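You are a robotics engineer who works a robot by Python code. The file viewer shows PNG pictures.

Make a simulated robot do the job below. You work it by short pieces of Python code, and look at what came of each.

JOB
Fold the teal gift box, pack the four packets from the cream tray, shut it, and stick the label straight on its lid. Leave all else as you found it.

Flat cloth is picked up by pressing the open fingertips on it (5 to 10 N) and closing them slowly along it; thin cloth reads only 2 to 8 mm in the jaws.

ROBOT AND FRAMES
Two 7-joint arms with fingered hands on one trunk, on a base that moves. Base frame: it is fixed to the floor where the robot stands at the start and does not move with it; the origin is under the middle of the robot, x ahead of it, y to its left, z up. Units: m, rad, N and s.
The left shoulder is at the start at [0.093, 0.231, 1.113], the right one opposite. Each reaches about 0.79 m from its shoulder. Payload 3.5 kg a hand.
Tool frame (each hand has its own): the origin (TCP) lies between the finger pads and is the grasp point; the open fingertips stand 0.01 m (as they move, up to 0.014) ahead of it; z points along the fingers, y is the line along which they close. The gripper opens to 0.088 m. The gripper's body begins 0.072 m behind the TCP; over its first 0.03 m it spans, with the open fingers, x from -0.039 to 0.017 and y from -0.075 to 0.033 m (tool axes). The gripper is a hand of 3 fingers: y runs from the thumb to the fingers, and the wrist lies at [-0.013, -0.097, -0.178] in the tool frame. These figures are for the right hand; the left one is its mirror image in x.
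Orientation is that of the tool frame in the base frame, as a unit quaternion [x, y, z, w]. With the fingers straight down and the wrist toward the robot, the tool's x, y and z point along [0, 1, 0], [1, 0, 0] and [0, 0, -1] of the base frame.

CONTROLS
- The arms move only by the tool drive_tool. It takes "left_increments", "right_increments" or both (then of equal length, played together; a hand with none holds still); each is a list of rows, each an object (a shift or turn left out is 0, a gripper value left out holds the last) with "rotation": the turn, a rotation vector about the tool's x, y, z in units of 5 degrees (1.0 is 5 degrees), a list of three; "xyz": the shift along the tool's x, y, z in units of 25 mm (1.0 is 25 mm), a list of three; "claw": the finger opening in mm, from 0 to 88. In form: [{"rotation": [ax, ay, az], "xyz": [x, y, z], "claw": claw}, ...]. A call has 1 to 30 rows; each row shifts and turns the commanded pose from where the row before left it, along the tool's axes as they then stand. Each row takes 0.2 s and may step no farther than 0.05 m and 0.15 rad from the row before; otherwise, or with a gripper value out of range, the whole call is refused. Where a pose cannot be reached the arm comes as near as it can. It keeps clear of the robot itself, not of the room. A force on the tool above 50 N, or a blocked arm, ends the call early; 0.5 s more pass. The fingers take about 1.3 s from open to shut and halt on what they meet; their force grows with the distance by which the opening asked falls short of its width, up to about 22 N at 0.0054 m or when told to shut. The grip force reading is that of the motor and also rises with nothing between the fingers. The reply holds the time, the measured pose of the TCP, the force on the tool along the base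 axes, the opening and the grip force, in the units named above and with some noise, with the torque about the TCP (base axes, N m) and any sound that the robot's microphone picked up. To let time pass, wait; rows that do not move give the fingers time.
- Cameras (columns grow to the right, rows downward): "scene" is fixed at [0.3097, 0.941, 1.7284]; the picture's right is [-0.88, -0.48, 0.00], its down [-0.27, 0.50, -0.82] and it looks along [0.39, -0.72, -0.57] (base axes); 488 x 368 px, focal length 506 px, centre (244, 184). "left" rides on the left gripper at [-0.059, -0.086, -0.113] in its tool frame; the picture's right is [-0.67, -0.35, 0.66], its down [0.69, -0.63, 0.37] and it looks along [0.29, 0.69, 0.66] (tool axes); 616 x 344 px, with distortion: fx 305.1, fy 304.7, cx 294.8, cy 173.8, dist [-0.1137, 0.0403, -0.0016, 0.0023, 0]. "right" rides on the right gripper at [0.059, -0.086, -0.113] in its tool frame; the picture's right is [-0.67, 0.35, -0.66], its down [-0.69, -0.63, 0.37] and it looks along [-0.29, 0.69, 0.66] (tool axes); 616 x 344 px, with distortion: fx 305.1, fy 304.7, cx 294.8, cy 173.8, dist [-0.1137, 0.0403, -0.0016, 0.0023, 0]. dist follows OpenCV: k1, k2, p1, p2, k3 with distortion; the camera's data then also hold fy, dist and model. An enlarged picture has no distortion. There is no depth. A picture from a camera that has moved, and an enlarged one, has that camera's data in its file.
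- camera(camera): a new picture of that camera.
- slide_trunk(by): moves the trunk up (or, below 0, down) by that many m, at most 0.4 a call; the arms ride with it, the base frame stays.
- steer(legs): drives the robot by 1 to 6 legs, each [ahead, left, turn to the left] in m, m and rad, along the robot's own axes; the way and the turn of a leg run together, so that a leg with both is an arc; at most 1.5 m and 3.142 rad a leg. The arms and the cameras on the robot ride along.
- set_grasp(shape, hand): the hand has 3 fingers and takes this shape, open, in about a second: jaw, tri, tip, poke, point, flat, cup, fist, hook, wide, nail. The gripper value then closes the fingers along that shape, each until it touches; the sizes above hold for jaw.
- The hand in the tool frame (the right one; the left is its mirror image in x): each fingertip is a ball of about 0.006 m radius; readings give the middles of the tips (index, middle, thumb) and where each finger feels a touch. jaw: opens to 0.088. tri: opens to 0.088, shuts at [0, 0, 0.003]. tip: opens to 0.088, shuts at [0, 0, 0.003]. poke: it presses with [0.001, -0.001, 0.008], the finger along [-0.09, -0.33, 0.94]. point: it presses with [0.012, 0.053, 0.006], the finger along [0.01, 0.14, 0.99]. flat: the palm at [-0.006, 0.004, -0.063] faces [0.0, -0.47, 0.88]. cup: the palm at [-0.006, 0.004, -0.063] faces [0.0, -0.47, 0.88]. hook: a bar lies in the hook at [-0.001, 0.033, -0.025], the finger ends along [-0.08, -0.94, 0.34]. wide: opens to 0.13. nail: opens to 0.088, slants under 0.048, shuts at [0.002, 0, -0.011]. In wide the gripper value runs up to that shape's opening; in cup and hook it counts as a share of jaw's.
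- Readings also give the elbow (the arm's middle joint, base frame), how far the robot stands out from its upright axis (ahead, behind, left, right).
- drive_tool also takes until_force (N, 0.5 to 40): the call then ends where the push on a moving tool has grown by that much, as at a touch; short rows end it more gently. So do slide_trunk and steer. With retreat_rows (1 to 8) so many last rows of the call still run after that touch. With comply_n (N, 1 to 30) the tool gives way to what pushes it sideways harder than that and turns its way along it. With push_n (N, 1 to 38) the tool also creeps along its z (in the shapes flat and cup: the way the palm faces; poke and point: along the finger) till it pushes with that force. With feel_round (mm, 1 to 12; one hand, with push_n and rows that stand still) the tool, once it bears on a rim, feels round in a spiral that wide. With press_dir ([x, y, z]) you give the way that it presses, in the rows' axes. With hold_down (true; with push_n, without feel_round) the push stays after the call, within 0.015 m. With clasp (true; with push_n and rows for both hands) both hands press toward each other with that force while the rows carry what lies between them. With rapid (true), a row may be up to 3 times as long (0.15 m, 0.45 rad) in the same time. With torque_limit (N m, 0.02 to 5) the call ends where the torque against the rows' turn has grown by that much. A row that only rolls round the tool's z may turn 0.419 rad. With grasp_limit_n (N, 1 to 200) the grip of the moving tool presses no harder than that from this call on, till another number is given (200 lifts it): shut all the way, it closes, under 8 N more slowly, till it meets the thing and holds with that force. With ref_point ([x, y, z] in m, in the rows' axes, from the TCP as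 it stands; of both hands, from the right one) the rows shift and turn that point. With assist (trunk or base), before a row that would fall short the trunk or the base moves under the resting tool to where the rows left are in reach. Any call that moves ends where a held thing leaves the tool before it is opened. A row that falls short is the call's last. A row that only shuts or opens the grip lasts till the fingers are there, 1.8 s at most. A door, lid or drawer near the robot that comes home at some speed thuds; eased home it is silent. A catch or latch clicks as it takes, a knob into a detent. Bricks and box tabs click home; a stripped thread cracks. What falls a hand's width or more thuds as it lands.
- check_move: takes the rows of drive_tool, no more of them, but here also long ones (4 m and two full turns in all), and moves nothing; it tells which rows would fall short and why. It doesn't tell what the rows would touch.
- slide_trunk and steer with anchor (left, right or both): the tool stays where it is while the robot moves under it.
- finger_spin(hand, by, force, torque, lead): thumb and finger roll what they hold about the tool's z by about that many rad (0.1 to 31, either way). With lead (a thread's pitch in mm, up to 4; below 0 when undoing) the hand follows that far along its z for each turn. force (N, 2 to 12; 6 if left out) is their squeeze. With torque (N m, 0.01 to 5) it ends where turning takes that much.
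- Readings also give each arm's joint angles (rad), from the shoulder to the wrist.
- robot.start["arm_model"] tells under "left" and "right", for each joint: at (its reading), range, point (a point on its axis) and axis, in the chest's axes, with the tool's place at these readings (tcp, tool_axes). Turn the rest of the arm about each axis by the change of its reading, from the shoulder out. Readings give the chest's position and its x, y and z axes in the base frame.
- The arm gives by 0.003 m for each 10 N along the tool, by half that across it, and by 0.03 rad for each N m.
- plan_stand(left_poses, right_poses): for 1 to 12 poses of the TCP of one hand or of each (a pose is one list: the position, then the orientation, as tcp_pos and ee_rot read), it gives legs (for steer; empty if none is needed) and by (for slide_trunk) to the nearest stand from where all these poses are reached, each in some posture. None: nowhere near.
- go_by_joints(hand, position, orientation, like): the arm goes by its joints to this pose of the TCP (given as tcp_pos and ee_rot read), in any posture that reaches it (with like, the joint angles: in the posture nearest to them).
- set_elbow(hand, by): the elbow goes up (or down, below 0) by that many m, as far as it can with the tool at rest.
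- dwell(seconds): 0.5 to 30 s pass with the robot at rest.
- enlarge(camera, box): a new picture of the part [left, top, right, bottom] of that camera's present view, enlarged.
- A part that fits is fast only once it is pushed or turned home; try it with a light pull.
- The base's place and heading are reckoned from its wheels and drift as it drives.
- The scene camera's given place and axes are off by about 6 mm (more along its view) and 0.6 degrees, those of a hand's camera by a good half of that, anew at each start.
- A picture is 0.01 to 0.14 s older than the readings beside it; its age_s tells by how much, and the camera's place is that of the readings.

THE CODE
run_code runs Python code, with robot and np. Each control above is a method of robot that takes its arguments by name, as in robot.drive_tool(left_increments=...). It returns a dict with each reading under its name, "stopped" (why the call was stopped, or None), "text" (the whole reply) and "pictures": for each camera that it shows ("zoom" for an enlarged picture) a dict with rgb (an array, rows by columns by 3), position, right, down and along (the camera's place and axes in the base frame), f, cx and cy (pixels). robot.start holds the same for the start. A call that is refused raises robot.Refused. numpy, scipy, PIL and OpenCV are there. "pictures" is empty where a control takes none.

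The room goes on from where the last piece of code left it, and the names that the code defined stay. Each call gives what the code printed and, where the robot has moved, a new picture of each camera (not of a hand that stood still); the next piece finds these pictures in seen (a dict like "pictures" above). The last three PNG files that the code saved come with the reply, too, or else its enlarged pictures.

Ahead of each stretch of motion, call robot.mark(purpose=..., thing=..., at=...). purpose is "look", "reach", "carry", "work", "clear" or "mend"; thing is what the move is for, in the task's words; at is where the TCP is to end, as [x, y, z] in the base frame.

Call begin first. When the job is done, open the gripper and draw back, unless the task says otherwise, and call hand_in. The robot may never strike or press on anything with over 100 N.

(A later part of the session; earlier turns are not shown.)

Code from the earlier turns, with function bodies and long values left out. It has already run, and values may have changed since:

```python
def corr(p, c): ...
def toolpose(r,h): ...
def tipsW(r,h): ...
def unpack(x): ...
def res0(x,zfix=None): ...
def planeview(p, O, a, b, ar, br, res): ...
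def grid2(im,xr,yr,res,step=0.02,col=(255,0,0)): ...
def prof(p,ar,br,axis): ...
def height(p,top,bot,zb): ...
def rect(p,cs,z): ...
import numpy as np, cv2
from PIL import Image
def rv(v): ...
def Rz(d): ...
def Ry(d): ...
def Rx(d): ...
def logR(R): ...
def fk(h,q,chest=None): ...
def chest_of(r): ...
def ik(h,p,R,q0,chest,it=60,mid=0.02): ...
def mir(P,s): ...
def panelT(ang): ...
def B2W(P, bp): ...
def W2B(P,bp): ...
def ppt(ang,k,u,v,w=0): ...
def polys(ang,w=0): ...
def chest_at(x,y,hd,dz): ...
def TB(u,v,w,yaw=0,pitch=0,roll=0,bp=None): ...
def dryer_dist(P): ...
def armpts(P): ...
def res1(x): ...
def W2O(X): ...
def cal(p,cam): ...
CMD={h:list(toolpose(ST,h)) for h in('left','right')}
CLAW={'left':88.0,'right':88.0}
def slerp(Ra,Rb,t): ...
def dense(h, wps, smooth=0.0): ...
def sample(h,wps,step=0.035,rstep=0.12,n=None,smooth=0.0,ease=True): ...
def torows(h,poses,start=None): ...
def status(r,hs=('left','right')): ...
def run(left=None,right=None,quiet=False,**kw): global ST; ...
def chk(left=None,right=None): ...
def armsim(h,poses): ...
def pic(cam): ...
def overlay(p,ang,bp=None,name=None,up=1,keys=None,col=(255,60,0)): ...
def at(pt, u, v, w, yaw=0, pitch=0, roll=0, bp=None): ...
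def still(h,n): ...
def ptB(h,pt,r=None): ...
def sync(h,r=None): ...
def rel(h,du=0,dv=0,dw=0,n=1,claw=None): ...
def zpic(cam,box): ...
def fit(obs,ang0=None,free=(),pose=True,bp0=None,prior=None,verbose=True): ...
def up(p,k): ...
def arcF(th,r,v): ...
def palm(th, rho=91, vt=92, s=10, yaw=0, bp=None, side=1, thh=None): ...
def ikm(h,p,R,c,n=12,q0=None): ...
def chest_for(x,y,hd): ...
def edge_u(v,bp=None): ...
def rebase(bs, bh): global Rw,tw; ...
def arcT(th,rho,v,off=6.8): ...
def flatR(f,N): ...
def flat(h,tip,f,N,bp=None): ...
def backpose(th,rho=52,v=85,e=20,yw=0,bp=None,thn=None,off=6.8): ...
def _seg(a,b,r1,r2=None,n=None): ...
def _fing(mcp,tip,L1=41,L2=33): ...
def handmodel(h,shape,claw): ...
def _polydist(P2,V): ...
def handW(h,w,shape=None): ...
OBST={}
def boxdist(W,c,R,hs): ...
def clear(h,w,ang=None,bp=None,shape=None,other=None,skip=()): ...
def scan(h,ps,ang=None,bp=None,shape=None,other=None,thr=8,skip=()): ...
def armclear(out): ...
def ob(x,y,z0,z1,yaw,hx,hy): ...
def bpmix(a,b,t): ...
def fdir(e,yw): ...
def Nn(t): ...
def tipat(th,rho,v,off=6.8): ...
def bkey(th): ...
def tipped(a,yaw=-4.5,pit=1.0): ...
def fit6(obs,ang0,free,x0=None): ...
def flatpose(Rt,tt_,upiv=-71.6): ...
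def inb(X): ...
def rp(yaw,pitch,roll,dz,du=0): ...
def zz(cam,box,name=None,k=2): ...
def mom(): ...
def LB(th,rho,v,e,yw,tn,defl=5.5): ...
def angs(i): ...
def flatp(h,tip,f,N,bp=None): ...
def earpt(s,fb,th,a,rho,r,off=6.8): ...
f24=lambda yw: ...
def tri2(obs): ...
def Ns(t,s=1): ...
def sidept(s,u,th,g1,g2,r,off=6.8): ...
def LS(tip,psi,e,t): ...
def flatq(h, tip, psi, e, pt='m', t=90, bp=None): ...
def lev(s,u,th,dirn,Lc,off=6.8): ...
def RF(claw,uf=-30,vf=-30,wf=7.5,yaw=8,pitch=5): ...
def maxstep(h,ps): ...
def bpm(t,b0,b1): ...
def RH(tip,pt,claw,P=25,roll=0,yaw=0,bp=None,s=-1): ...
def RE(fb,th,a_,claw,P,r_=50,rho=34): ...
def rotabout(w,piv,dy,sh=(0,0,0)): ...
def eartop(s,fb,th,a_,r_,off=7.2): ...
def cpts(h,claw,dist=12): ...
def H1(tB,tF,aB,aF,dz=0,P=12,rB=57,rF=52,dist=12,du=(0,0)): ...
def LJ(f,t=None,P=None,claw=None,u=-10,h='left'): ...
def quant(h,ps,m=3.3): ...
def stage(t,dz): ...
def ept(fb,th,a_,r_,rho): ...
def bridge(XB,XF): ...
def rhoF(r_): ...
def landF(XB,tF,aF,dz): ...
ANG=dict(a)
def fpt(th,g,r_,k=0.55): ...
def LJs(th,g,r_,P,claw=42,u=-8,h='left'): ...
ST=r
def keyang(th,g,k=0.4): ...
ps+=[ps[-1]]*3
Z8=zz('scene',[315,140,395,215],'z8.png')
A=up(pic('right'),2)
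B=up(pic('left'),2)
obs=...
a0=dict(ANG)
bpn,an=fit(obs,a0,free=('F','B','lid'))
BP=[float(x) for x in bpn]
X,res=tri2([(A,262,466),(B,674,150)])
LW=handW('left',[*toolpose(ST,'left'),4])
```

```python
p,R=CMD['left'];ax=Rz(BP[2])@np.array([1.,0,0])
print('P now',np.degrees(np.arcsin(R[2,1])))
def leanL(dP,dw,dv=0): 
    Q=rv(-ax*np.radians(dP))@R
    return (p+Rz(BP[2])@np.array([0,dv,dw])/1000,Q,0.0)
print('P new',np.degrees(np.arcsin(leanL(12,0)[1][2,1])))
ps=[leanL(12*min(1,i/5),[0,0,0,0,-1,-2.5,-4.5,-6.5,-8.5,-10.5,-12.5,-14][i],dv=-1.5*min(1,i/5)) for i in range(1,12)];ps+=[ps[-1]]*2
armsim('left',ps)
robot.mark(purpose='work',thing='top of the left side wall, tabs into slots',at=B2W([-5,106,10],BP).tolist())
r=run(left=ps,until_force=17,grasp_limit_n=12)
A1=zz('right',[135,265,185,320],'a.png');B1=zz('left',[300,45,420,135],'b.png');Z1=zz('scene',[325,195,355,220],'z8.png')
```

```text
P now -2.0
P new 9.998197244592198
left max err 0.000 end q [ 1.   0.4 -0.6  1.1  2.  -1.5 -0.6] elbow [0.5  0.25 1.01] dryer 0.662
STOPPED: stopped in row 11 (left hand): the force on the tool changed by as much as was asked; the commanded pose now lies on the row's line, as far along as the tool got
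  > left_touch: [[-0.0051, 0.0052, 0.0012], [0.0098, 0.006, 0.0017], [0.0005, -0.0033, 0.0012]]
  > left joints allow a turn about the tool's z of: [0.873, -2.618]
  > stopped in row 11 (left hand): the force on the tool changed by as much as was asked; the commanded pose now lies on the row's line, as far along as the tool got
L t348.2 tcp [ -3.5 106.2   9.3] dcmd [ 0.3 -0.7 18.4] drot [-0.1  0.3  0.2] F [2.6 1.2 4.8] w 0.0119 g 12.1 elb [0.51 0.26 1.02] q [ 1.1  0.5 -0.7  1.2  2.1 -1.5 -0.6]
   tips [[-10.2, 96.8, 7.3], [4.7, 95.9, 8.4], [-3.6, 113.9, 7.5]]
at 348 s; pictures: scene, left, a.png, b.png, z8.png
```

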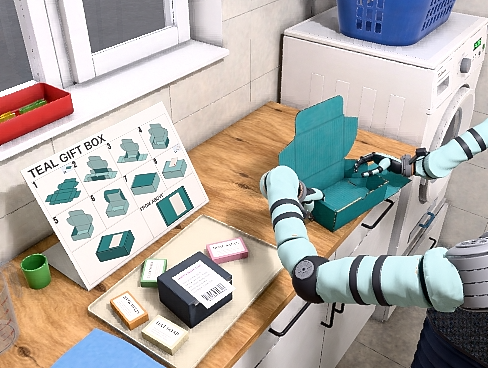

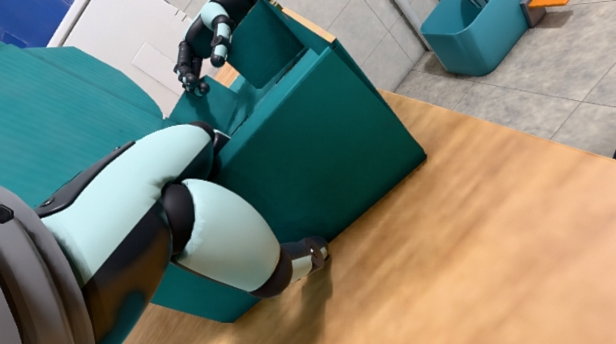

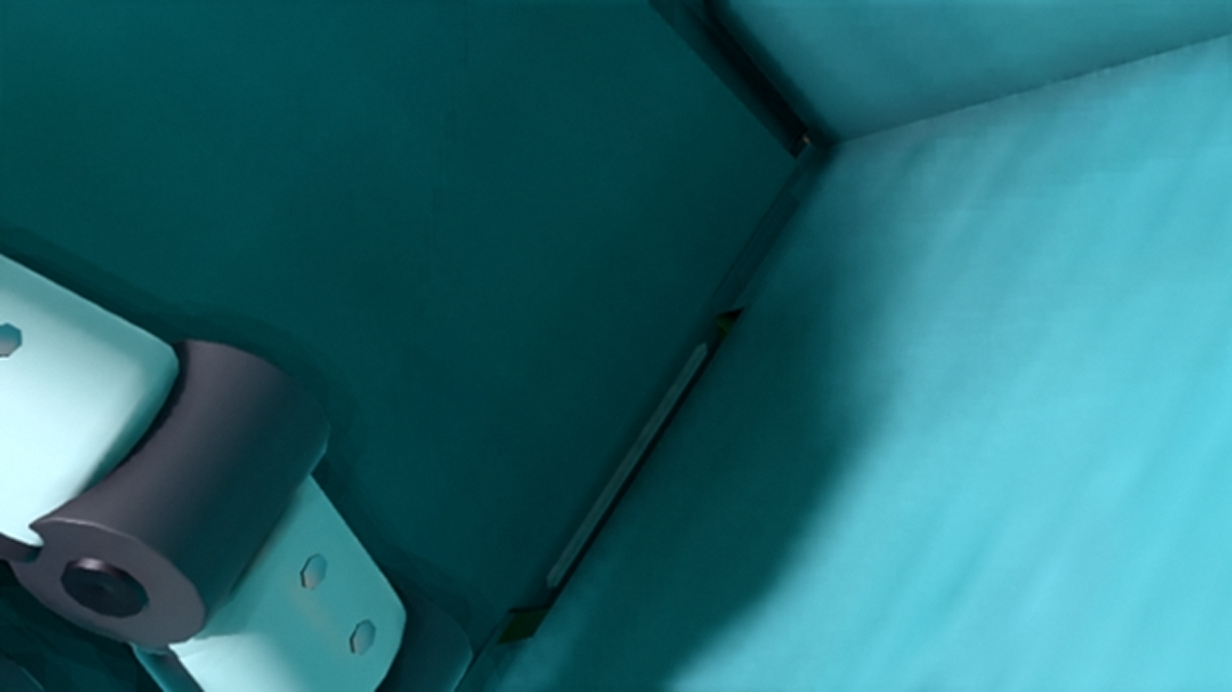

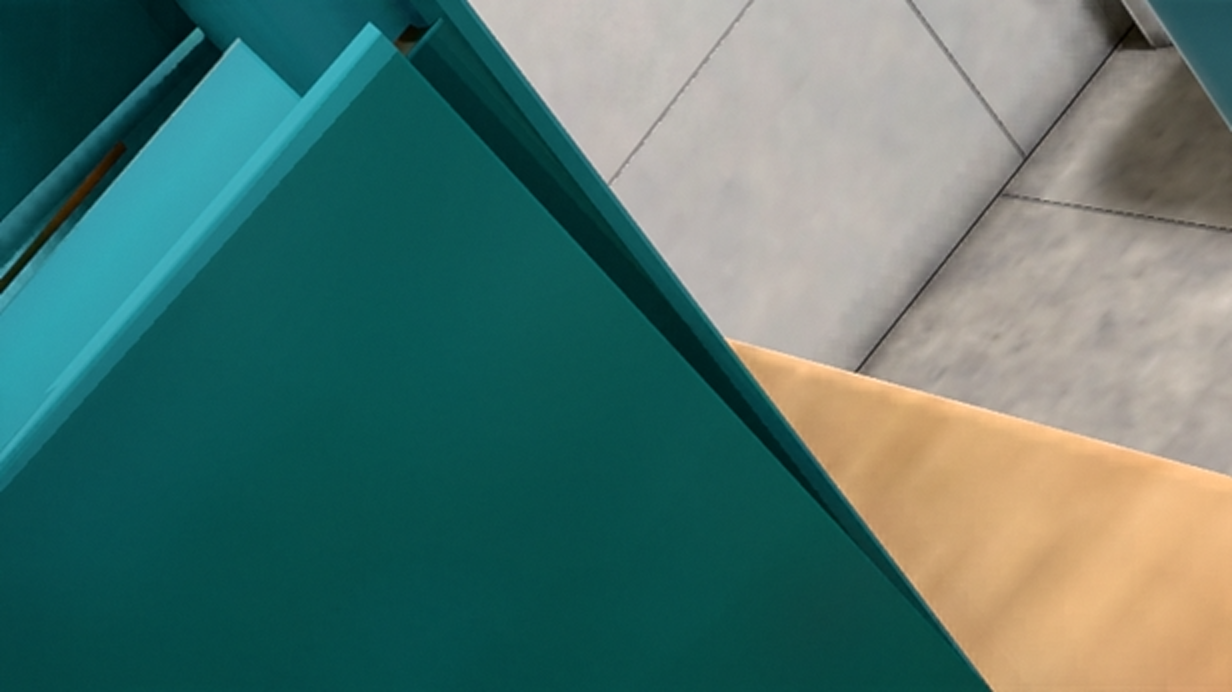

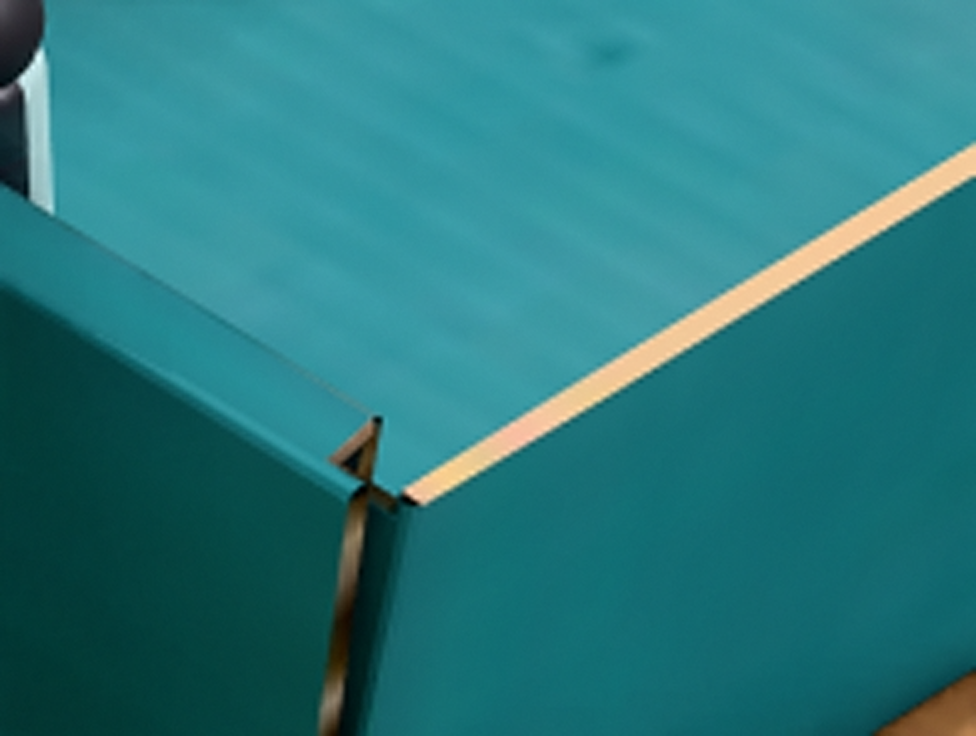

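```python
Z8=zz('scene',[315,140,395,215],'z8.png');B=up(pic('left'),2);Image.fromarray(B['rgb']).save('b.png')
LW=handW('left',[*toolpose(ST,'left'),4])
sync('right')
def RT(tip,yaw,pitch,roll=0,pt=(-0.002,0.006,0.003),claw=0.0):
    p,R=at(pt,*tip,yaw=yaw,pitch=pitch,roll=roll);return (p,R,claw)
for yaw,pit,rol in [(90,-30,0),(75,-30,0),(60,-30,0),(60,-20,0),(45,-25,0),(75,-40,0),(75,-30,10),(75,-30,-10)]:
    w=RT((-46,102.5,78.3),yaw,pit,rol)
    print(yaw,pit,rol);scan('right',[w],ANG,other=LW,thr=18,skip=('counter',));o=armsim('right',sample('right',[w]))
```

```text
90 -30 0
right near: middle-iL 1@0, middle-sL 1@0, index-iL 1@0, index-sL 1@0, thumb-iL 5@0, thumb-sL 5@0, middle-oL 5@0, index-oL 6@0, middle-eFL 6@0, index-eFL 7@0, thumb-eFL 9@0, middle-other.palm 11@0, thumb-oL 12@0, middle-other.index 18@0, index-F 18@0
right max err 0.000 end q [ 1.7  0.8 -1.9  1.6  0.3  0.5  1. ] elbow [ 0.34 -0.38  1.21] dryer 0.263
75 -30 0
right near: middle-iL 1@0, middle-sL 1@0, index-iL 1@0, index-sL 1@0, thumb-iL 4@0, thumb-sL 4@0, index-oL 5@0, middle-oL 6@0, index-eFL 6@0, middle-eFL 7@0, thumb-eFL 9@0, middle-other.palm 10@0, thumb-oL 11@0, middle-other.index 17@0, thumb-F 17@0, index-F 18@0
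right max err 0.000 end q [ 1.6  0.9 -1.7  1.8  1.1  0.   0.5] elbow [ 0.32 -0.41  1.18] dryer 0.272
60 -30 0
right near: middle-iL 1@0, middle-sL 1@0, index-iL 2@0, index-sL 2@0, thumb-iL 2@0, thumb-sL 2@0, index-oL 4@0, index-eFL 6@0, thumb-eFL 7@0, middle-oL 7@0, middle-eFL 8@0, thumb-oL 9@0, middle-other.palm 11@0, thumb-F 13@0, middle-other.index 18@0
right max err 0.000 end q [ 1.9  0.8 -2.1  2.   2.4  0.6 -0.8] elbow [ 0.34 -0.36  1.26] dryer 0.273
60 -20 0
right near: middle-iL 1@0, middle-sL 1@0, index-iL 2@0, index-sL 2@0, thumb-sL 4@0, thumb-iL 4@0, index-oL 4@0, index-eFL 6@0, middle-oL 7@0, middle-eFL 8@0, thumb-eFL 9@0, middle-other.palm 9@0, thumb-oL 10@0, thumb-F 15@0, middle-other.index 17@0
right max err 0.000 end q [ 2.2  0.7 -2.3  1.9  2.5  0.4 -0.6] elbow [ 0.35 -0.31  1.31] dryer 0.272
45 -25 0
right near: thumb-iL 1@0, thumb-sL 1@0, index-sL 2@0, middle-iL 2@0, middle-sL 2@0, index-iL 2@0, index-oL 4@0, thumb-eFL 6@0, index-eFL 6@0, thumb-oL 8@0, middle-eFL 8@0, middle-oL 8@0, middle-other.palm 10@0, thumb-F 12@0, middle-other.index 18@0
right max err 0.001 end q [ 2.1  0.7 -2.2  2.   2.8  0.8 -1. ] elbow [ 0.36 -0.31  1.3 ] dryer 0.274
75 -40 0
right near: middle-iL 1@0, middle-sL 1@0, index-iL 1@0, index-sL 1@0, thumb-sL 3@0, thumb-iL 3@0, index-oL 5@0, middle-oL 6@0, index-eFL 6@0, thumb-eFL 7@0, middle-eFL 7@0, thumb-oL 9@0, middle-other.palm 11@0, thumb-F 16@0, middle-other.index 17@0, index-F 18@0
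right max err 0.000 end q [ 1.4  0.9 -1.5  1.8  1.1  0.1  0.3] elbow [ 0.3  -0.42  1.13] dryer 0.272
75 -30 10
right near: middle-iL -0@0, middle-sL -0@0, index-iL 2@0, index-sL 2@0, thumb-iL 4@0, thumb-sL 4@0, middle-oL 5@0, middle-eFL 6@0, index-oL 6@0, index-eFL 8@0, middle-other.palm 9@0, thumb-eFL 9@0, thumb-oL 11@0, middle-other.index 17@0
right max err 0.000 end q [ 1.7  0.9 -1.9  1.7  0.5  0.4  1. ] elbow [ 0.33 -0.39  1.21] dryer 0.268
75 -30 -10
right near: index-iL 0@0, index-sL 0@0, middle-iL 2@0, middle-sL 2@0, index-oL 3@0, thumb-sL 4@0, thumb-iL 4@0, index-eFL 5@0, middle-oL 7@0, middle-eFL 8@0, thumb-eFL 8@0, thumb-oL 10@0, middle-other.palm 11@0, thumb-F 16@0, middle-other.index 18@0, index-F 18@0
right max err 0.000 end q [ 1.9  0.8 -2.   1.9  2.2  0.4 -0.8] elbow [ 0.34 -0.37  1.24] dryer 0.272
at 348 s; pictures: z8.png, b.png
```

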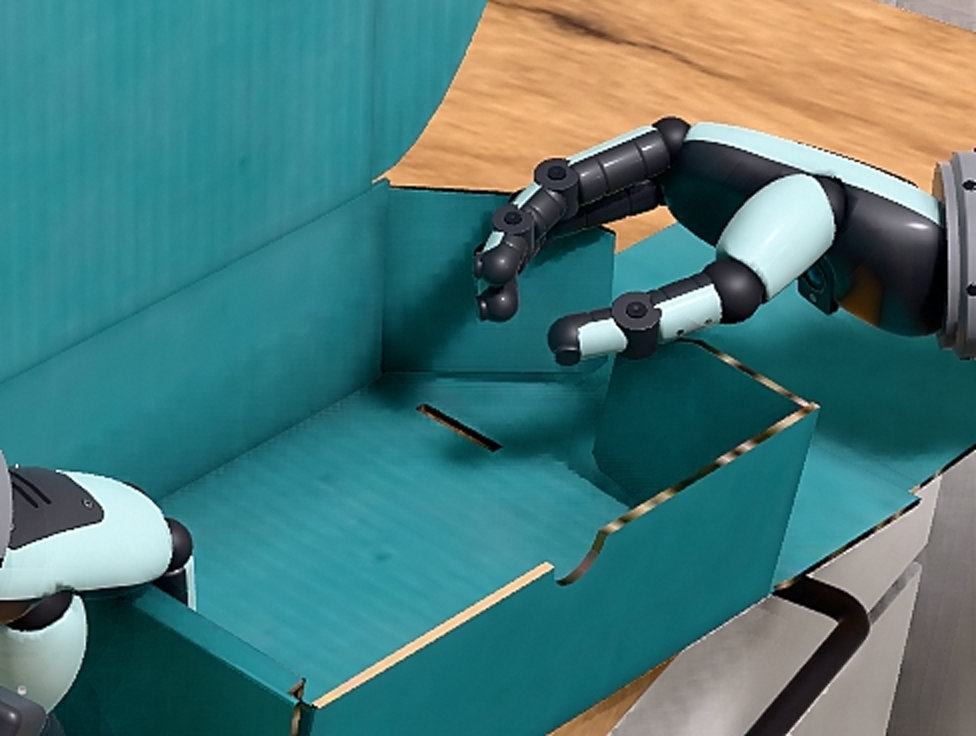

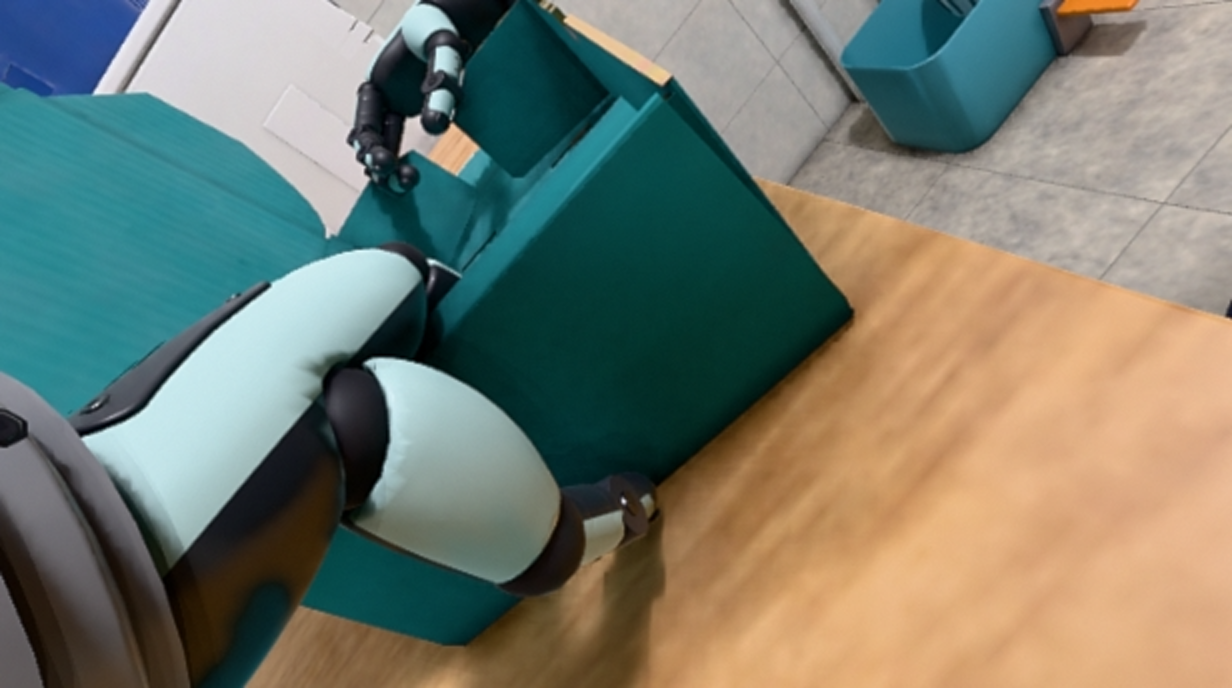

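```python
obs=[(Z8,'F',(-140,-106,0),816,405),(Z8,'F',(-140,106,0),314,708),(Z8,'base',(38,-102.3,0),459,427),(Z8,'base',(-71.6,-109,0),776,591),(Z8,'B',(140.2,-97.2,0),375,179),
(B,'base',(-71.6,109,0),853,313),(B,'F',(-140,106,0),667,80),(B,'base',(71.6,109,0),464,644)]
bpn,an=fit(obs,ANG,free=('F','B'))
BP=[float(x) for x in bpn];ANG.update({k:float(v) for k,v in an.items()})
X,res=tri2([(B,619,96),(Z8,303,680)]);rg=W2B(X,BP);print('ridge front corner',rg.round(1),res)
status(ST,('left',))
wA=RT((-46,102.8,86),88,-30)
w1=(CMD['right'][0]+np.array([0,0,0.03])+Rz(BP[2])@np.array([-0.012,0.03,0]),slerp(CMD['right'][1],wA[1],0.25),12)
w2=RT((-46,85,105),88,-30)
ps=quant('right',sample('right',[w1,w2,wA],step=0.03,rstep=0.13,smooth=0.03))
print(len(ps),maxstep('right',ps));out=armsim('right',ps);armclear(out)
scan('right',ps,ANG,other=LW,thr=15,skip=('counter',));chk(right=ps)
```

```text
pose [  0.6032  -0.1817 -21.2946   0.8806] d [ 1.2 -3.  -0. ] ang {'F': 86.6, 'B': 84.0, 'eBL': 90.0, 'eFL': 90.0, 'oL': 90.0, 'sL': 68.0, 'iL': 112.0, 'lid': 1.3, 'eBR': 55.8, 'eFR': 100.0} res [ 1.1 -1.1  0.7 -0.8  0.8  1.  -0.1 -1.1 -1.1  2.8 -0.3  0.9  0.4  1.1  0.1  0. ]
ridge front corner [-69.2 104.8  72.7] [ 0.7  0.1 -0.1 -0.6]
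STOPPED: stopped in row 11 (left hand): the force on the tool changed by as much as was asked; the commanded pose now lies on the row's line, as far along as the tool got
  > left_touch: [[-0.0051, 0.0052, 0.0012], [0.0098, 0.006, 0.0017], [0.0005, -0.0033, 0.0012]]
  > left joints allow a turn about the tool's z of: [0.873, -2.618]
  > stopped in row 11 (left hand): the force on the tool changed by as much as was asked; the commanded pose now lies on the row's line, as far along as the tool got
L t348.2 tcp [ -5.7 108.6   9.3] dcmd [0. 0. 0.] drot [0. 0. 0.] F [2.6 1.2 4.8] w 0.0119 g 12.1 elb [0.51 0.26 1.02] q [ 1.1  0.5 -0.7  1.2  2.1 -1.5 -0.6]
   tips [[-12.4, 99.1, 7.3], [2.5, 98.2, 8.4], [-5.8, 116.3, 7.5]]
16 (np.float64(0.02041439051860282), np.float64(0.1242381851784401))
right max err 0.000 end q [ 1.7  0.9 -1.8  1.6  0.2  0.4  1.1] elbow [ 0.33 -0.39  1.21] dryer 0.257
  arm clearance {}
right near: middle-eBR 2@0, thumb-eFR 7@0, thumb-iL 8@15, thumb-sL 8@15, middle-iL 8@15, middle-sL 8@15, index-iL 9@15, index-sL 9@15, middle-other.palm 9@15, middle-oL 12@15, index-oL 12@15, middle-eFL 14@15, thumb-eFL 14@15, index-eFL 14@15, thumb-oL 14@15, palm-eBR 15@0
16 rows; every row is in reach
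right fingertips at the last pose, as now bent (base frame): [[0.594, -0.059, 0.972], [0.607, -0.065, 0.971], [0.587, -0.087, 0.955]]
at 348 s; pictures: scene
```

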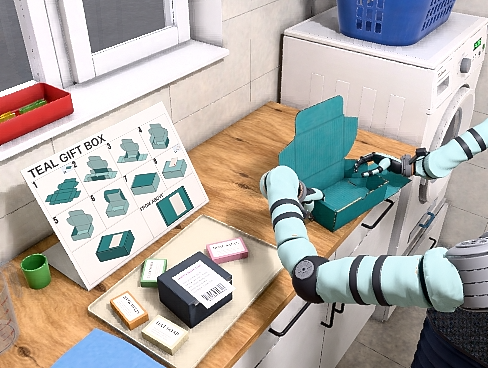

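```python
wA=RT((-47,104.3,85),88,-30)
ps=quant('right',sample('right',[w1,w2,wA],step=0.03,rstep=0.13,smooth=0.03))
robot.mark(purpose='reach',thing='top of the left side wall',at=wA[0].tolist())
r=run(right=ps+[ps[-1]]*2,grasp_limit_n=200)
B=zz('left',[200,0,440,150],'b.png');Z8=zz('scene',[315,170,365,220],'z8.png');A=up(pic('right'),2);Image.fromarray(A['rgb']).save('a.png')
```

```text
> left_mean force: [1.96, 0.26, 6.46]
  > left_touch: [[-0.0045, 0.0062, 0.0018], [0.0102, 0.0063, 0.0023], [-0.0004, -0.0039, 0.0016]]
  > right_mean force: [-0.29, 0.17, -0.22]
  > right joints allow a turn about the tool's z of: [2.094, -4.712]
R t352.6 tcp [-49.7  96.4  84.3] dcmd [-0.5 -1.3 -0.3] drot [-0.1 -0.3 -0.2] F [-0.2 -0.7  0.4] w 0.0 g 22.2 elb [ 0.33 -0.39  1.22] q [ 1.8  0.9 -1.9  1.7  0.4  0.4  0.9]
   tips [[-54.9, 95.2, 81.7], [-41.3, 90.7, 82.6], [-48.6, 103.6, 91.9]]
at 356 s; pictures: scene, right, b.png, z8.png, a.png
```

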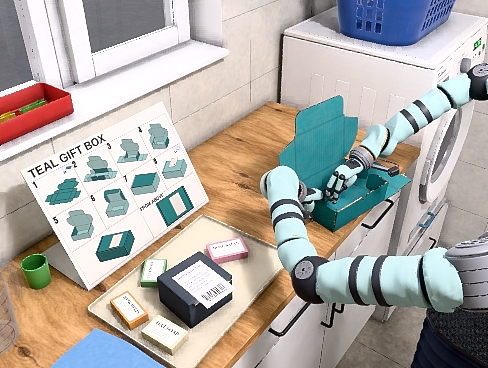

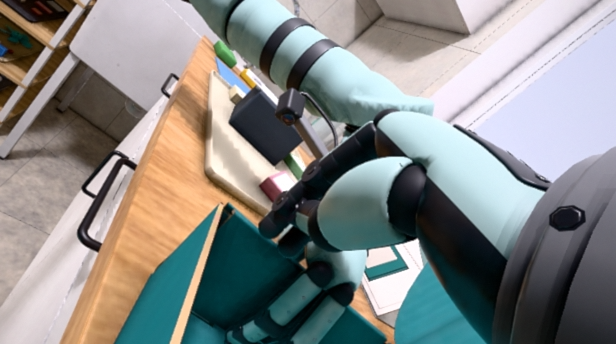

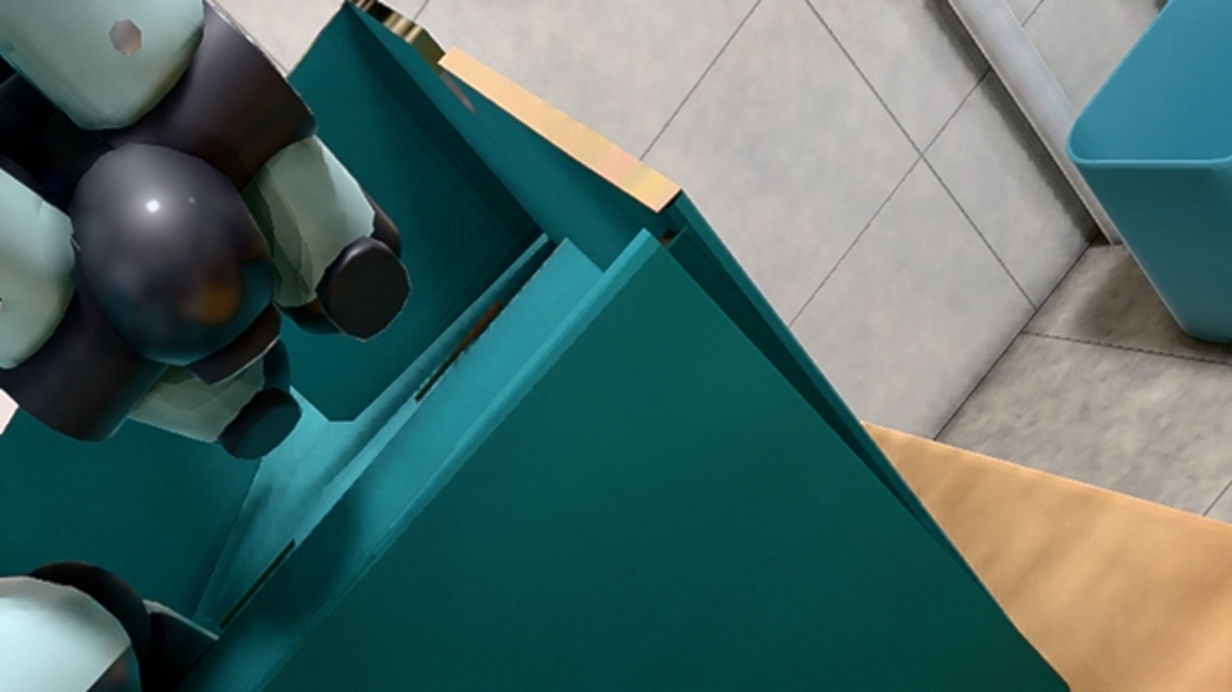

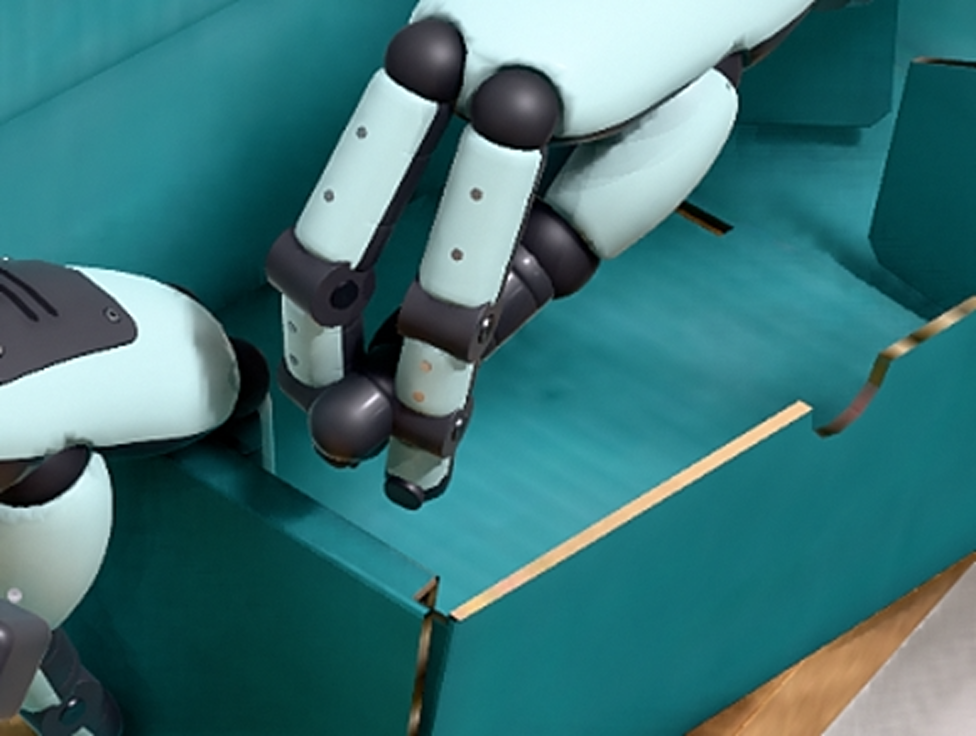

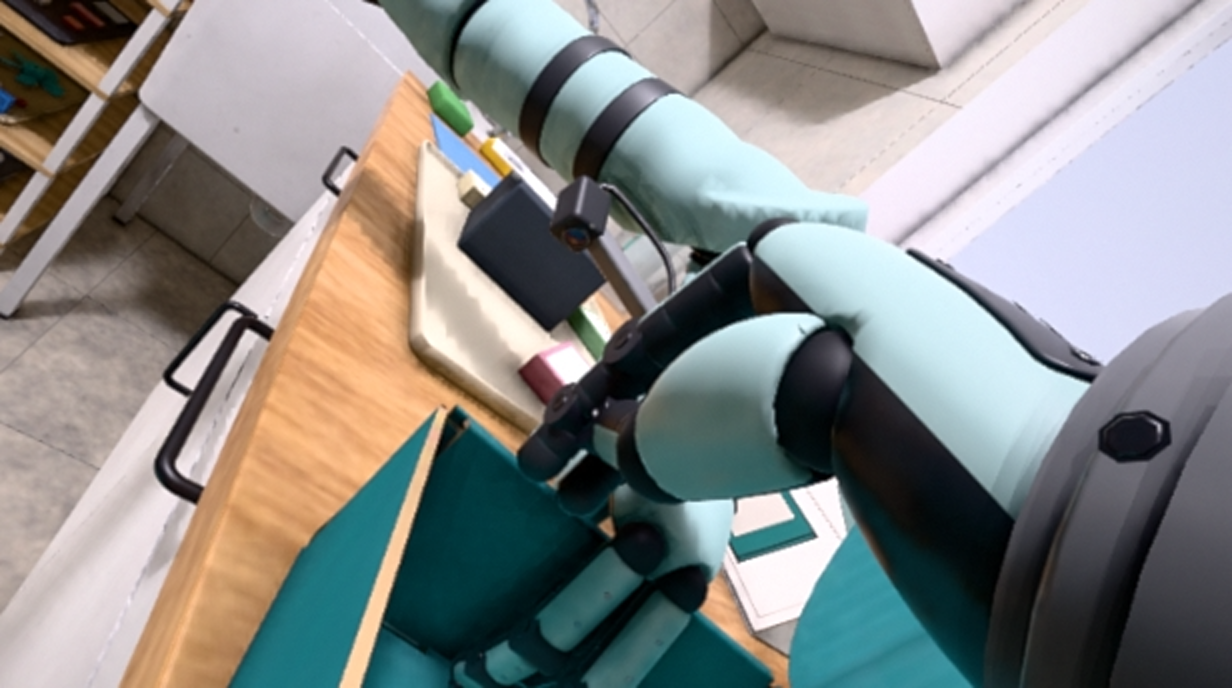

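```python
p,R=CMD['right'];D=lambda u,v,w:Rz(BP[2])@np.array([u,v,w])/1000
ps=[(p+D(-1.5,5,0),R,0.0),(p+D(-2,9,-1),R,0.0)]+[(p+D(-2,9,-1-2.5*i),R,0.0) for i in range(1,10)]
robot.mark(purpose='work',thing='top of the left side wall, tabs into slots',at=(p+D(-2,9,-7)).tolist())
r=run(right=ps,until_force=28)
status(r,('left',))
B=zz('left',[200,0,440,150],'b.png');Z8=zz('scene',[315,170,365,220],'z8.png')
```

```text
STOPPED: stopped in row 11 (right hand): the force on the tool changed by as much as was asked; the commanded pose now lies on the row's line, as far along as the tool got
  > left_touch: [[-0.006, 0.0056, 0.0022], [0.0097, 0.0061, 0.0021], [0.0007, -0.0037, 0.0025]]
  > right_touch: [[0.004, -0.0001, 0.0007], -, -]
  > right joints allow a turn about the tool's z of: [2.094, -4.712]
  > heard: click, click
  > stopped in row 11 (right hand): the force on the tool changed by as much as was asked; the commanded pose now lies on the row's line, as far along as the tool got
R t358.9 tcp [-50.2 105.2  76. ] dcmd [ 1.1 -1.5 14.9] drot [ 0.1 -0.1 -0.3] F [ 1.3 -0.5  5.2] w 0.0 g 5.2 elb [ 0.34 -0.38  1.21] q [ 1.7  0.8 -1.9  1.6  0.4  0.4  0.9]
   tips [[-55.1, 105.8, 74.7], [-41.3, 99.2, 74.5], [-47.7, 114.4, 86.7]]
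STOPPED: stopped in row 11 (right hand): the force on the tool changed by as much as was asked; the commanded pose now lies on the row's line, as far along as the tool got
  > left_touch: [[-0.006, 0.0056, 0.0022], [0.0097, 0.0061, 0.0021], [0.0007, -0.0037, 0.0025]]
  > right_touch: [[0.004, -0.0001, 0.0007], -, -]
  > right joints allow a turn about the tool's z of: [2.094, -4.712]
  > heard: click, click
  > stopped in row 11 (right hand): the force on the tool changed by as much as was asked; the commanded pose now lies on the row's line, as far along as the tool got
L t358.9 tcp [ -6.  107.7   9.1] dcmd [-0.3 -0.9 -0.2] drot [0. 0. 0.] F [0.7 1.3 1.9] w 0.0112 g 11.9 elb [0.51 0.26 1.02] q [ 1.1  0.5 -0.7  1.2  2.1 -1.5 -0.6]
   tips [[-12.7, 98.3, 7.1], [2.3, 98.0, 7.7], [-5.6, 116.2, 6.7]]
at 361 s; pictures: scene, right, b.png, z8.png
```

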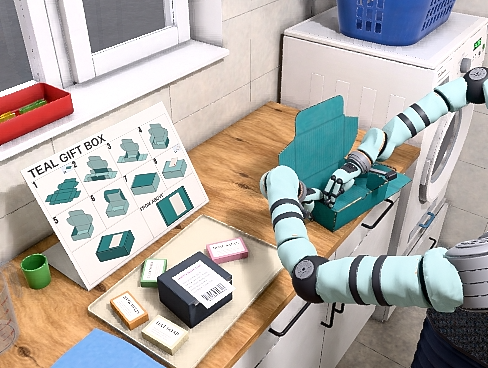

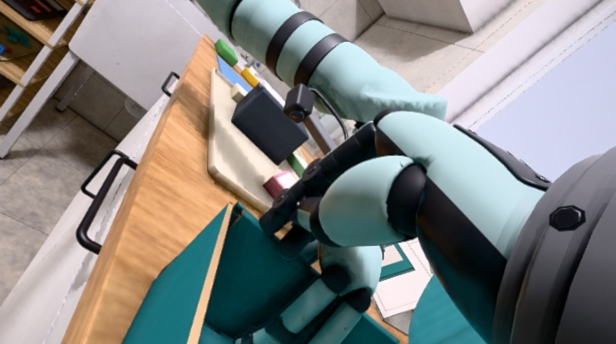

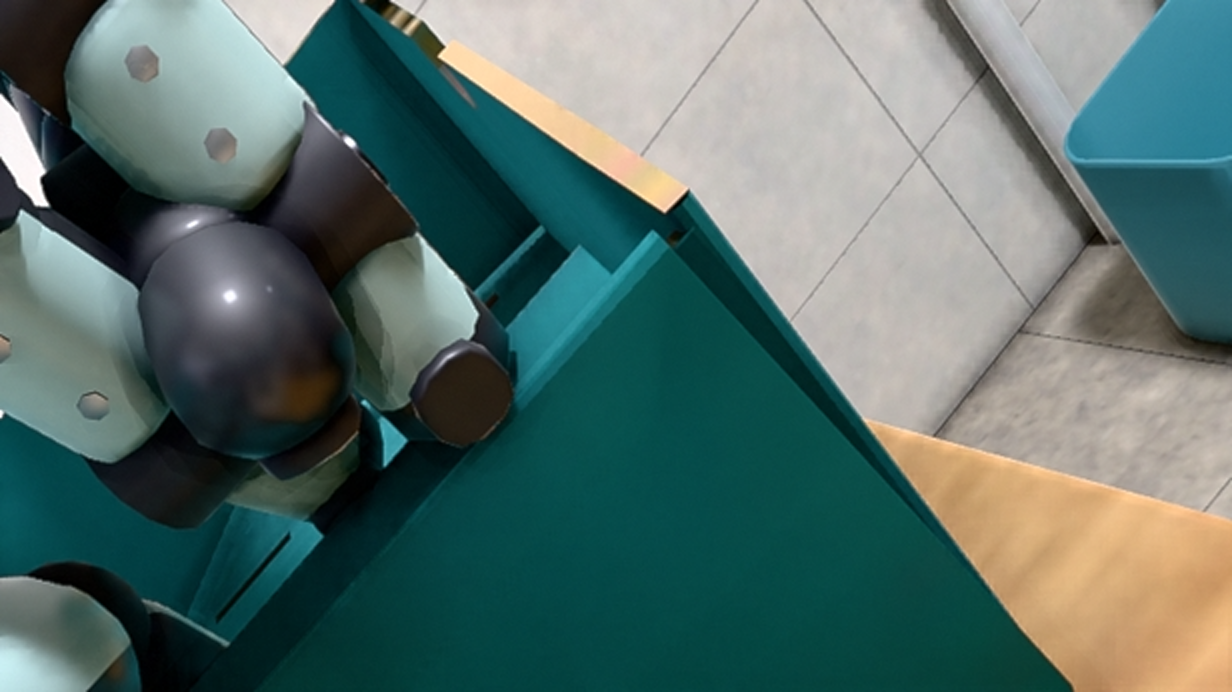

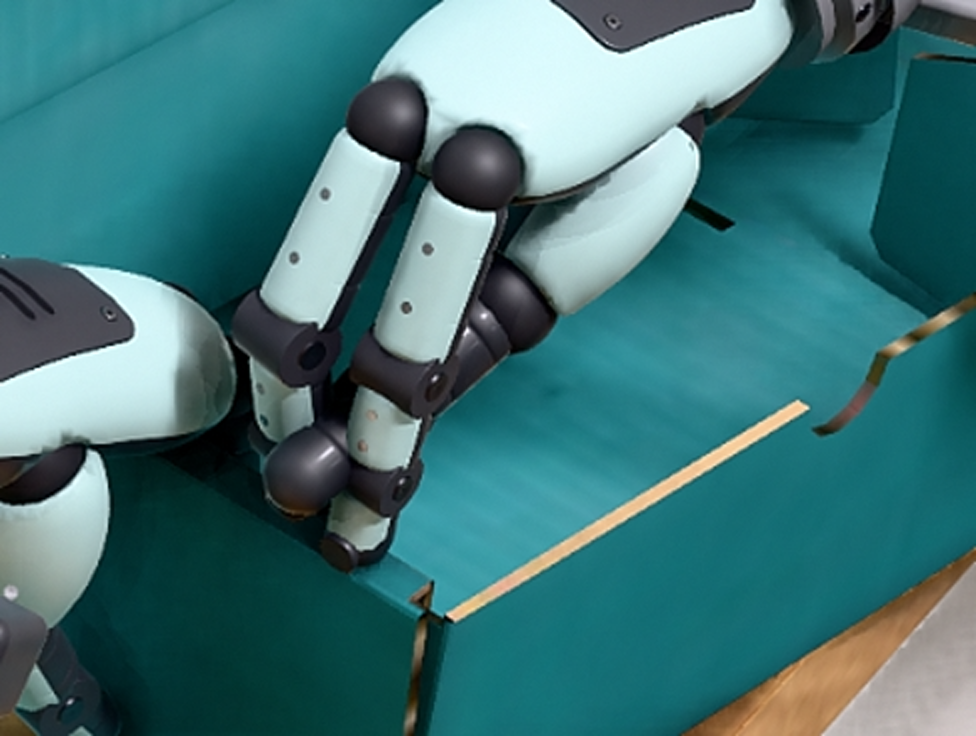

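```python
Z8=zz('scene',[315,140,395,215],'z8.png')
ANG.update(sL=72,iL=108)
sync('left');sync('right')
def cat(h,segs):
    # segs: list of (waypoints, kwargs) sampled one after another
    c0_,cl=list(CMD[h]),CLAW[h];out=[]
    for wps,kw in segs:
        ps=sample(h,wps,**kw);out+=ps;CMD[h]=[ps[-1][0],ps[-1][1]];CLAW[h]=ps[-1][2]
    CMD[h]=c0_;CLAW[h]=cl;return out
YE,PE=66,-28
def RTe(tip,pt='c',claw=8.):
    y=0.006+claw/2000
    return RT(tip,YE,PE,0,{'c':(-0.002,y,0.003),'i':(0.005,y,0.0025),'m':(-0.009,y,0.003)}[pt],claw)
p,R=CMD['right']
wr=[(p+D(0,-6,14),R,0.0),RT((-30,40,104),80,-30,claw=8.),RTe((30,-120,96)),RTe((44,-156,80)),RTe((44,-154,46))]
pr=quant('right',sample('right',wr,step=0.028,rstep=0.1,smooth=0.015));print(len(pr))
scan('right',pr,ANG,thr=12,skip=('counter',));armclear(armsim('right',pr))
for a_,pt,r_ in [(56,'i',52),(75,'i',52),(95,'i',50),(110,'m',45),(130,'m',48),(152,'m',50)]:
    w=RTe(earpt(-1,1,84,a_,42,r_),pt);print(a_,W2B(w[0],BP).round(),end=' ');scan('right',[w],dict(ANG,eBR=a_,eFR=95),thr=10,skip=('counter',))
p,R=CMD['left']
wl=[(p+D(0,0,6),R,26.),LJ((88,88),P=5,claw=30,u=-4),LJ((10,90),P=2,claw=40,u=0),LJ((4,13),P=0,claw=40,u=0)]
pl=quant('left',sample('left',wl,n=len(pr)+2,smooth=0.012))
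scan('left',pl,ANG,thr=8,skip=('counter',),other=lambda i:handW('right',pr[min(i,len(pr)-1)]));armclear(armsim('left',pl))
print(edge_u(-250),edge_u(-177),edge_u(-109))
```

```text
13
right near: index-eBR 5@12, thumb-iL 10@0, thumb-sL 10@0
right max err 0.000 end q [ 1.5  1.3 -1.9  1.4  0.1  0.7  1. ] elbow [ 0.23 -0.47  1.19] dryer 0.152
  arm clearance {}
56 [  37. -152.   43.] right near: index-eBR -4@0, middle-eBR 7@0
75 [  28. -137.   44.] right near: index-eBR -4@0, middle-eBR 2@0
95 [  26. -119.   45.] right near: index-eBR -4@0, middle-eBR -2@0
110 [  19. -102.   44.] right near: middle-eBR -6@0, index-eBR -4@0
130 [ 23. -86.  44.] right near: middle-eBR -5@0, index-eBR 2@0
152 [ 34. -70.  43.] right near: middle-eBR -4@0, index-eBR 7@0
left near: middle-iL -3@0, index-iL -3@0, palm-iL -0@0, palm-sL -0@0, index-eFL -0@0, thumb-oL 0@0, middle-sL 2@0, middle-eBL 2@0, index-sL 2@0, middle-base 2@0, index-base 2@0, palm-oL 3@0, thumb-base 3@0, middle-oL 3@0, index-oL 3@0, thumb-eFL 4@0, middle-eFL 4@0, thumb-iL 7@0
left max err 0.000 end q [ 1.3  0.3 -0.8  1.   1.9 -1.5 -0.4] elbow [0.51 0.18 1.05] dryer 0.581
  arm clearance {}
-18.774104764063896 -34.95062813701095 -50.01917045701637
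at 363 s; pictures: z8.png
```

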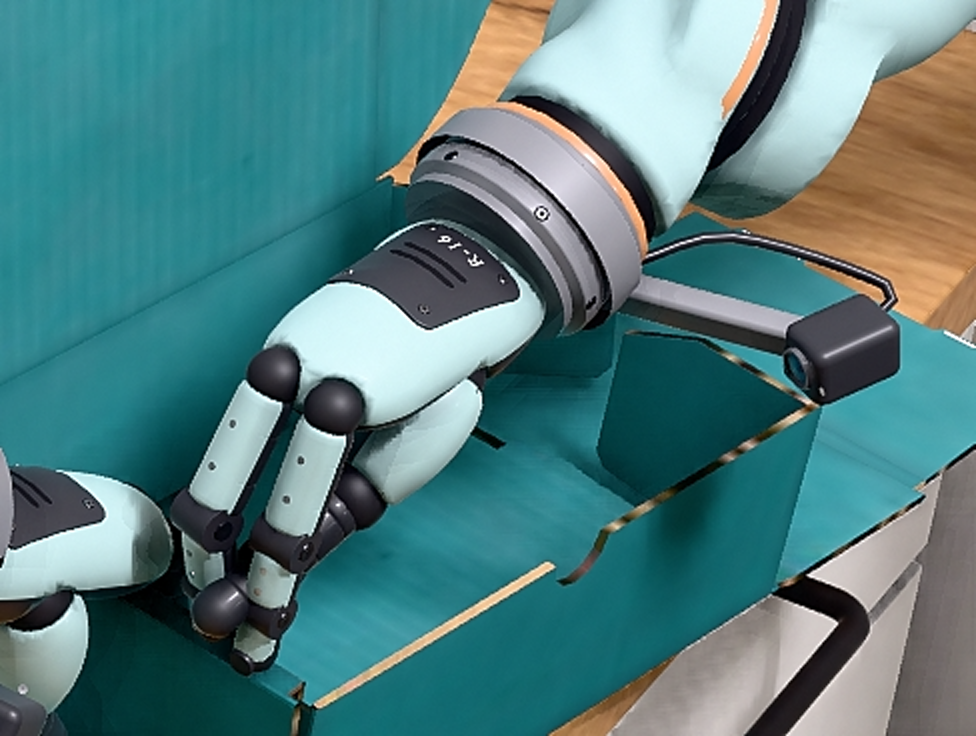

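```python
fit([(Z8,'eFR',(-122,-173,0),627,332),(Z8,'eFR',(-135.5,-148,0),703,338),(Z8,'eFR',(-76,-172,0),598,455),(Z8,'F',(-140,-106,0),817,404),(Z8,'base',(-71.6,-109,0),777,590),(Z8,'F',(-140,106,0),314,708)],ANG,free=('eFR','F'))
p,R=CMD['right']
wr=[(p+D(0,-6,14),R,0.0),RT((-30,40,104),80,-30,claw=8.),RTe((30,-120,96)),RTe((45,-158,80)),RTe((45,-156,46))]
pr=still('right',1)+quant('right',sample('right',wr,n=16,smooth=0.015))
p,R=CMD['left']
pl=[(p,R,26.)]*2
CLAW['left']=26.
pl+=quant('left',sample('left',[LJ((88,88),P=5,claw=30,u=-4),LJ((10,90),P=2,claw=40,u=0),LJ((4,12),P=0,claw=40,u=0)],n=15,smooth=0.012));CLAW['left']=0.
print(len(pr),len(pl),maxstep('left',pl),maxstep('right',pr))
scan('left',pl,ANG,thr=6,skip=('counter',),other=lambda i:handW('right',pr[min(i,len(pr)-1)]))
print(min(min(clear('left',pl[i],None,other=handW('right',pr[i]),skip=tuple(OBST)).values()) for i in range(4,17)))
robot.mark(purpose='reach',thing='back right ear and base of the teal gift box',at=pr[-1][0].tolist())
r=run(left=pl,right=pr)
sync('left');r=run(left=still('left',5),push_n=18,hold_down=True)
Z8=zz('scene',[315,140,395,215],'z8.png');A=up(pic('right'),2);Image.fromarray(A['rgb']).save('a.png');B=up(pic('left'),2);Image.fromarray(B['rgb']).save('b.png')
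```

```text
pose [  0.6042  -0.1813 -21.4397   0.8806] d [ 1.   0.4 -0.1] ang {'F': 85.7, 'B': 84.0, 'eBL': 90.0, 'eFL': 90.0, 'oL': 90.0, 'sL': 72.0, 'iL': 108.0, 'lid': 1.3, 'eBR': 55.8, 'eFR': 85.3} res [ 0.3 -0.  -0.2  0.3  0.3  1.   0.8 -0.1 -1.4 -0.6  0.1 -0.3]
17 17 (np.float64(0.015756515692867984), np.float64(0.018851791409709658)) (np.float64(0.021845275980445486), np.float64(0.042626338948545325))
left near: palm-iL -1@0, palm-sL -1@0, index-iL 1@0, index-sL 1@0, middle-iL 1@0, middle-sL 1@0, palm-oL 2@0, middle-base 3@0, index-base 3@0, thumb-base 6@16
24.67515997639422
  > left joints allow a turn about the tool's z of: [0.524, -2.793]
  > right joints allow a turn about the tool's z of: [2.443, -4.712]
L t368.9 tcp [ 1.1 28.9 14.9] dcmd [ 1.1 -1.1  0.4] drot [-0.  -0.2  0.1] F [ 0.5 -0.7 -1.1] w 0.0381 g 0.2 elb [0.51 0.18 1.05] q [ 1.3  0.3 -0.8  1.1  1.9 -1.5 -0.4]
   tips [[-4.4, 2.8, 11.5], [11.0, 2.6, 10.9], [0.6, 56.3, 11.6]]
R t368.9 tcp [  38.2 -163.1   42.8] dcmd [-0.8  1.4 -1.2] drot [0.  0.1 0.1] F [-0.3 -1.   0.2] w 0.0026 g 0.1 elb [ 0.23 -0.47  1.21] q [ 1.6  1.3 -2.   1.5  0.3  0.7  0.8]
   tips [[33.0, -163.5, 43.2], [43.8, -172.0, 43.3], [41.5, -157.2, 53.2]]
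  > left_mean force: [0.85, 0.1, 14.84]
  > left_still pressing with: 18
  > left_touch: [[-0.0082, 0.0273, 0.0102], [0.0072, 0.0256, 0.0103], [-0.003, -0.0298, 0.0098]]
  > right_mean force: [0.06, -0.02, 0.21]
  > left joints allow a turn about the tool's z of: [0.524, -2.793]
L t370.4 tcp [ 0.6 29.5 12.1] dcmd [-0.4  0.6 -2.8] drot [-0.1  0.  -0. ] F [ 0.   1.8 16.7] w 0.0402 g 0.0 elb [0.51 0.18 1.05] q [ 1.3  0.3 -0.8  1.1  1.9 -1.5 -0.4]
   tips [[-3.9, 4.5, 8.1], [9.2, 3.3, 8.6], [0.1, 57.1, 9.7]]
at 370 s; pictures: scene, right, left, z8.png, a.png, b.png
```

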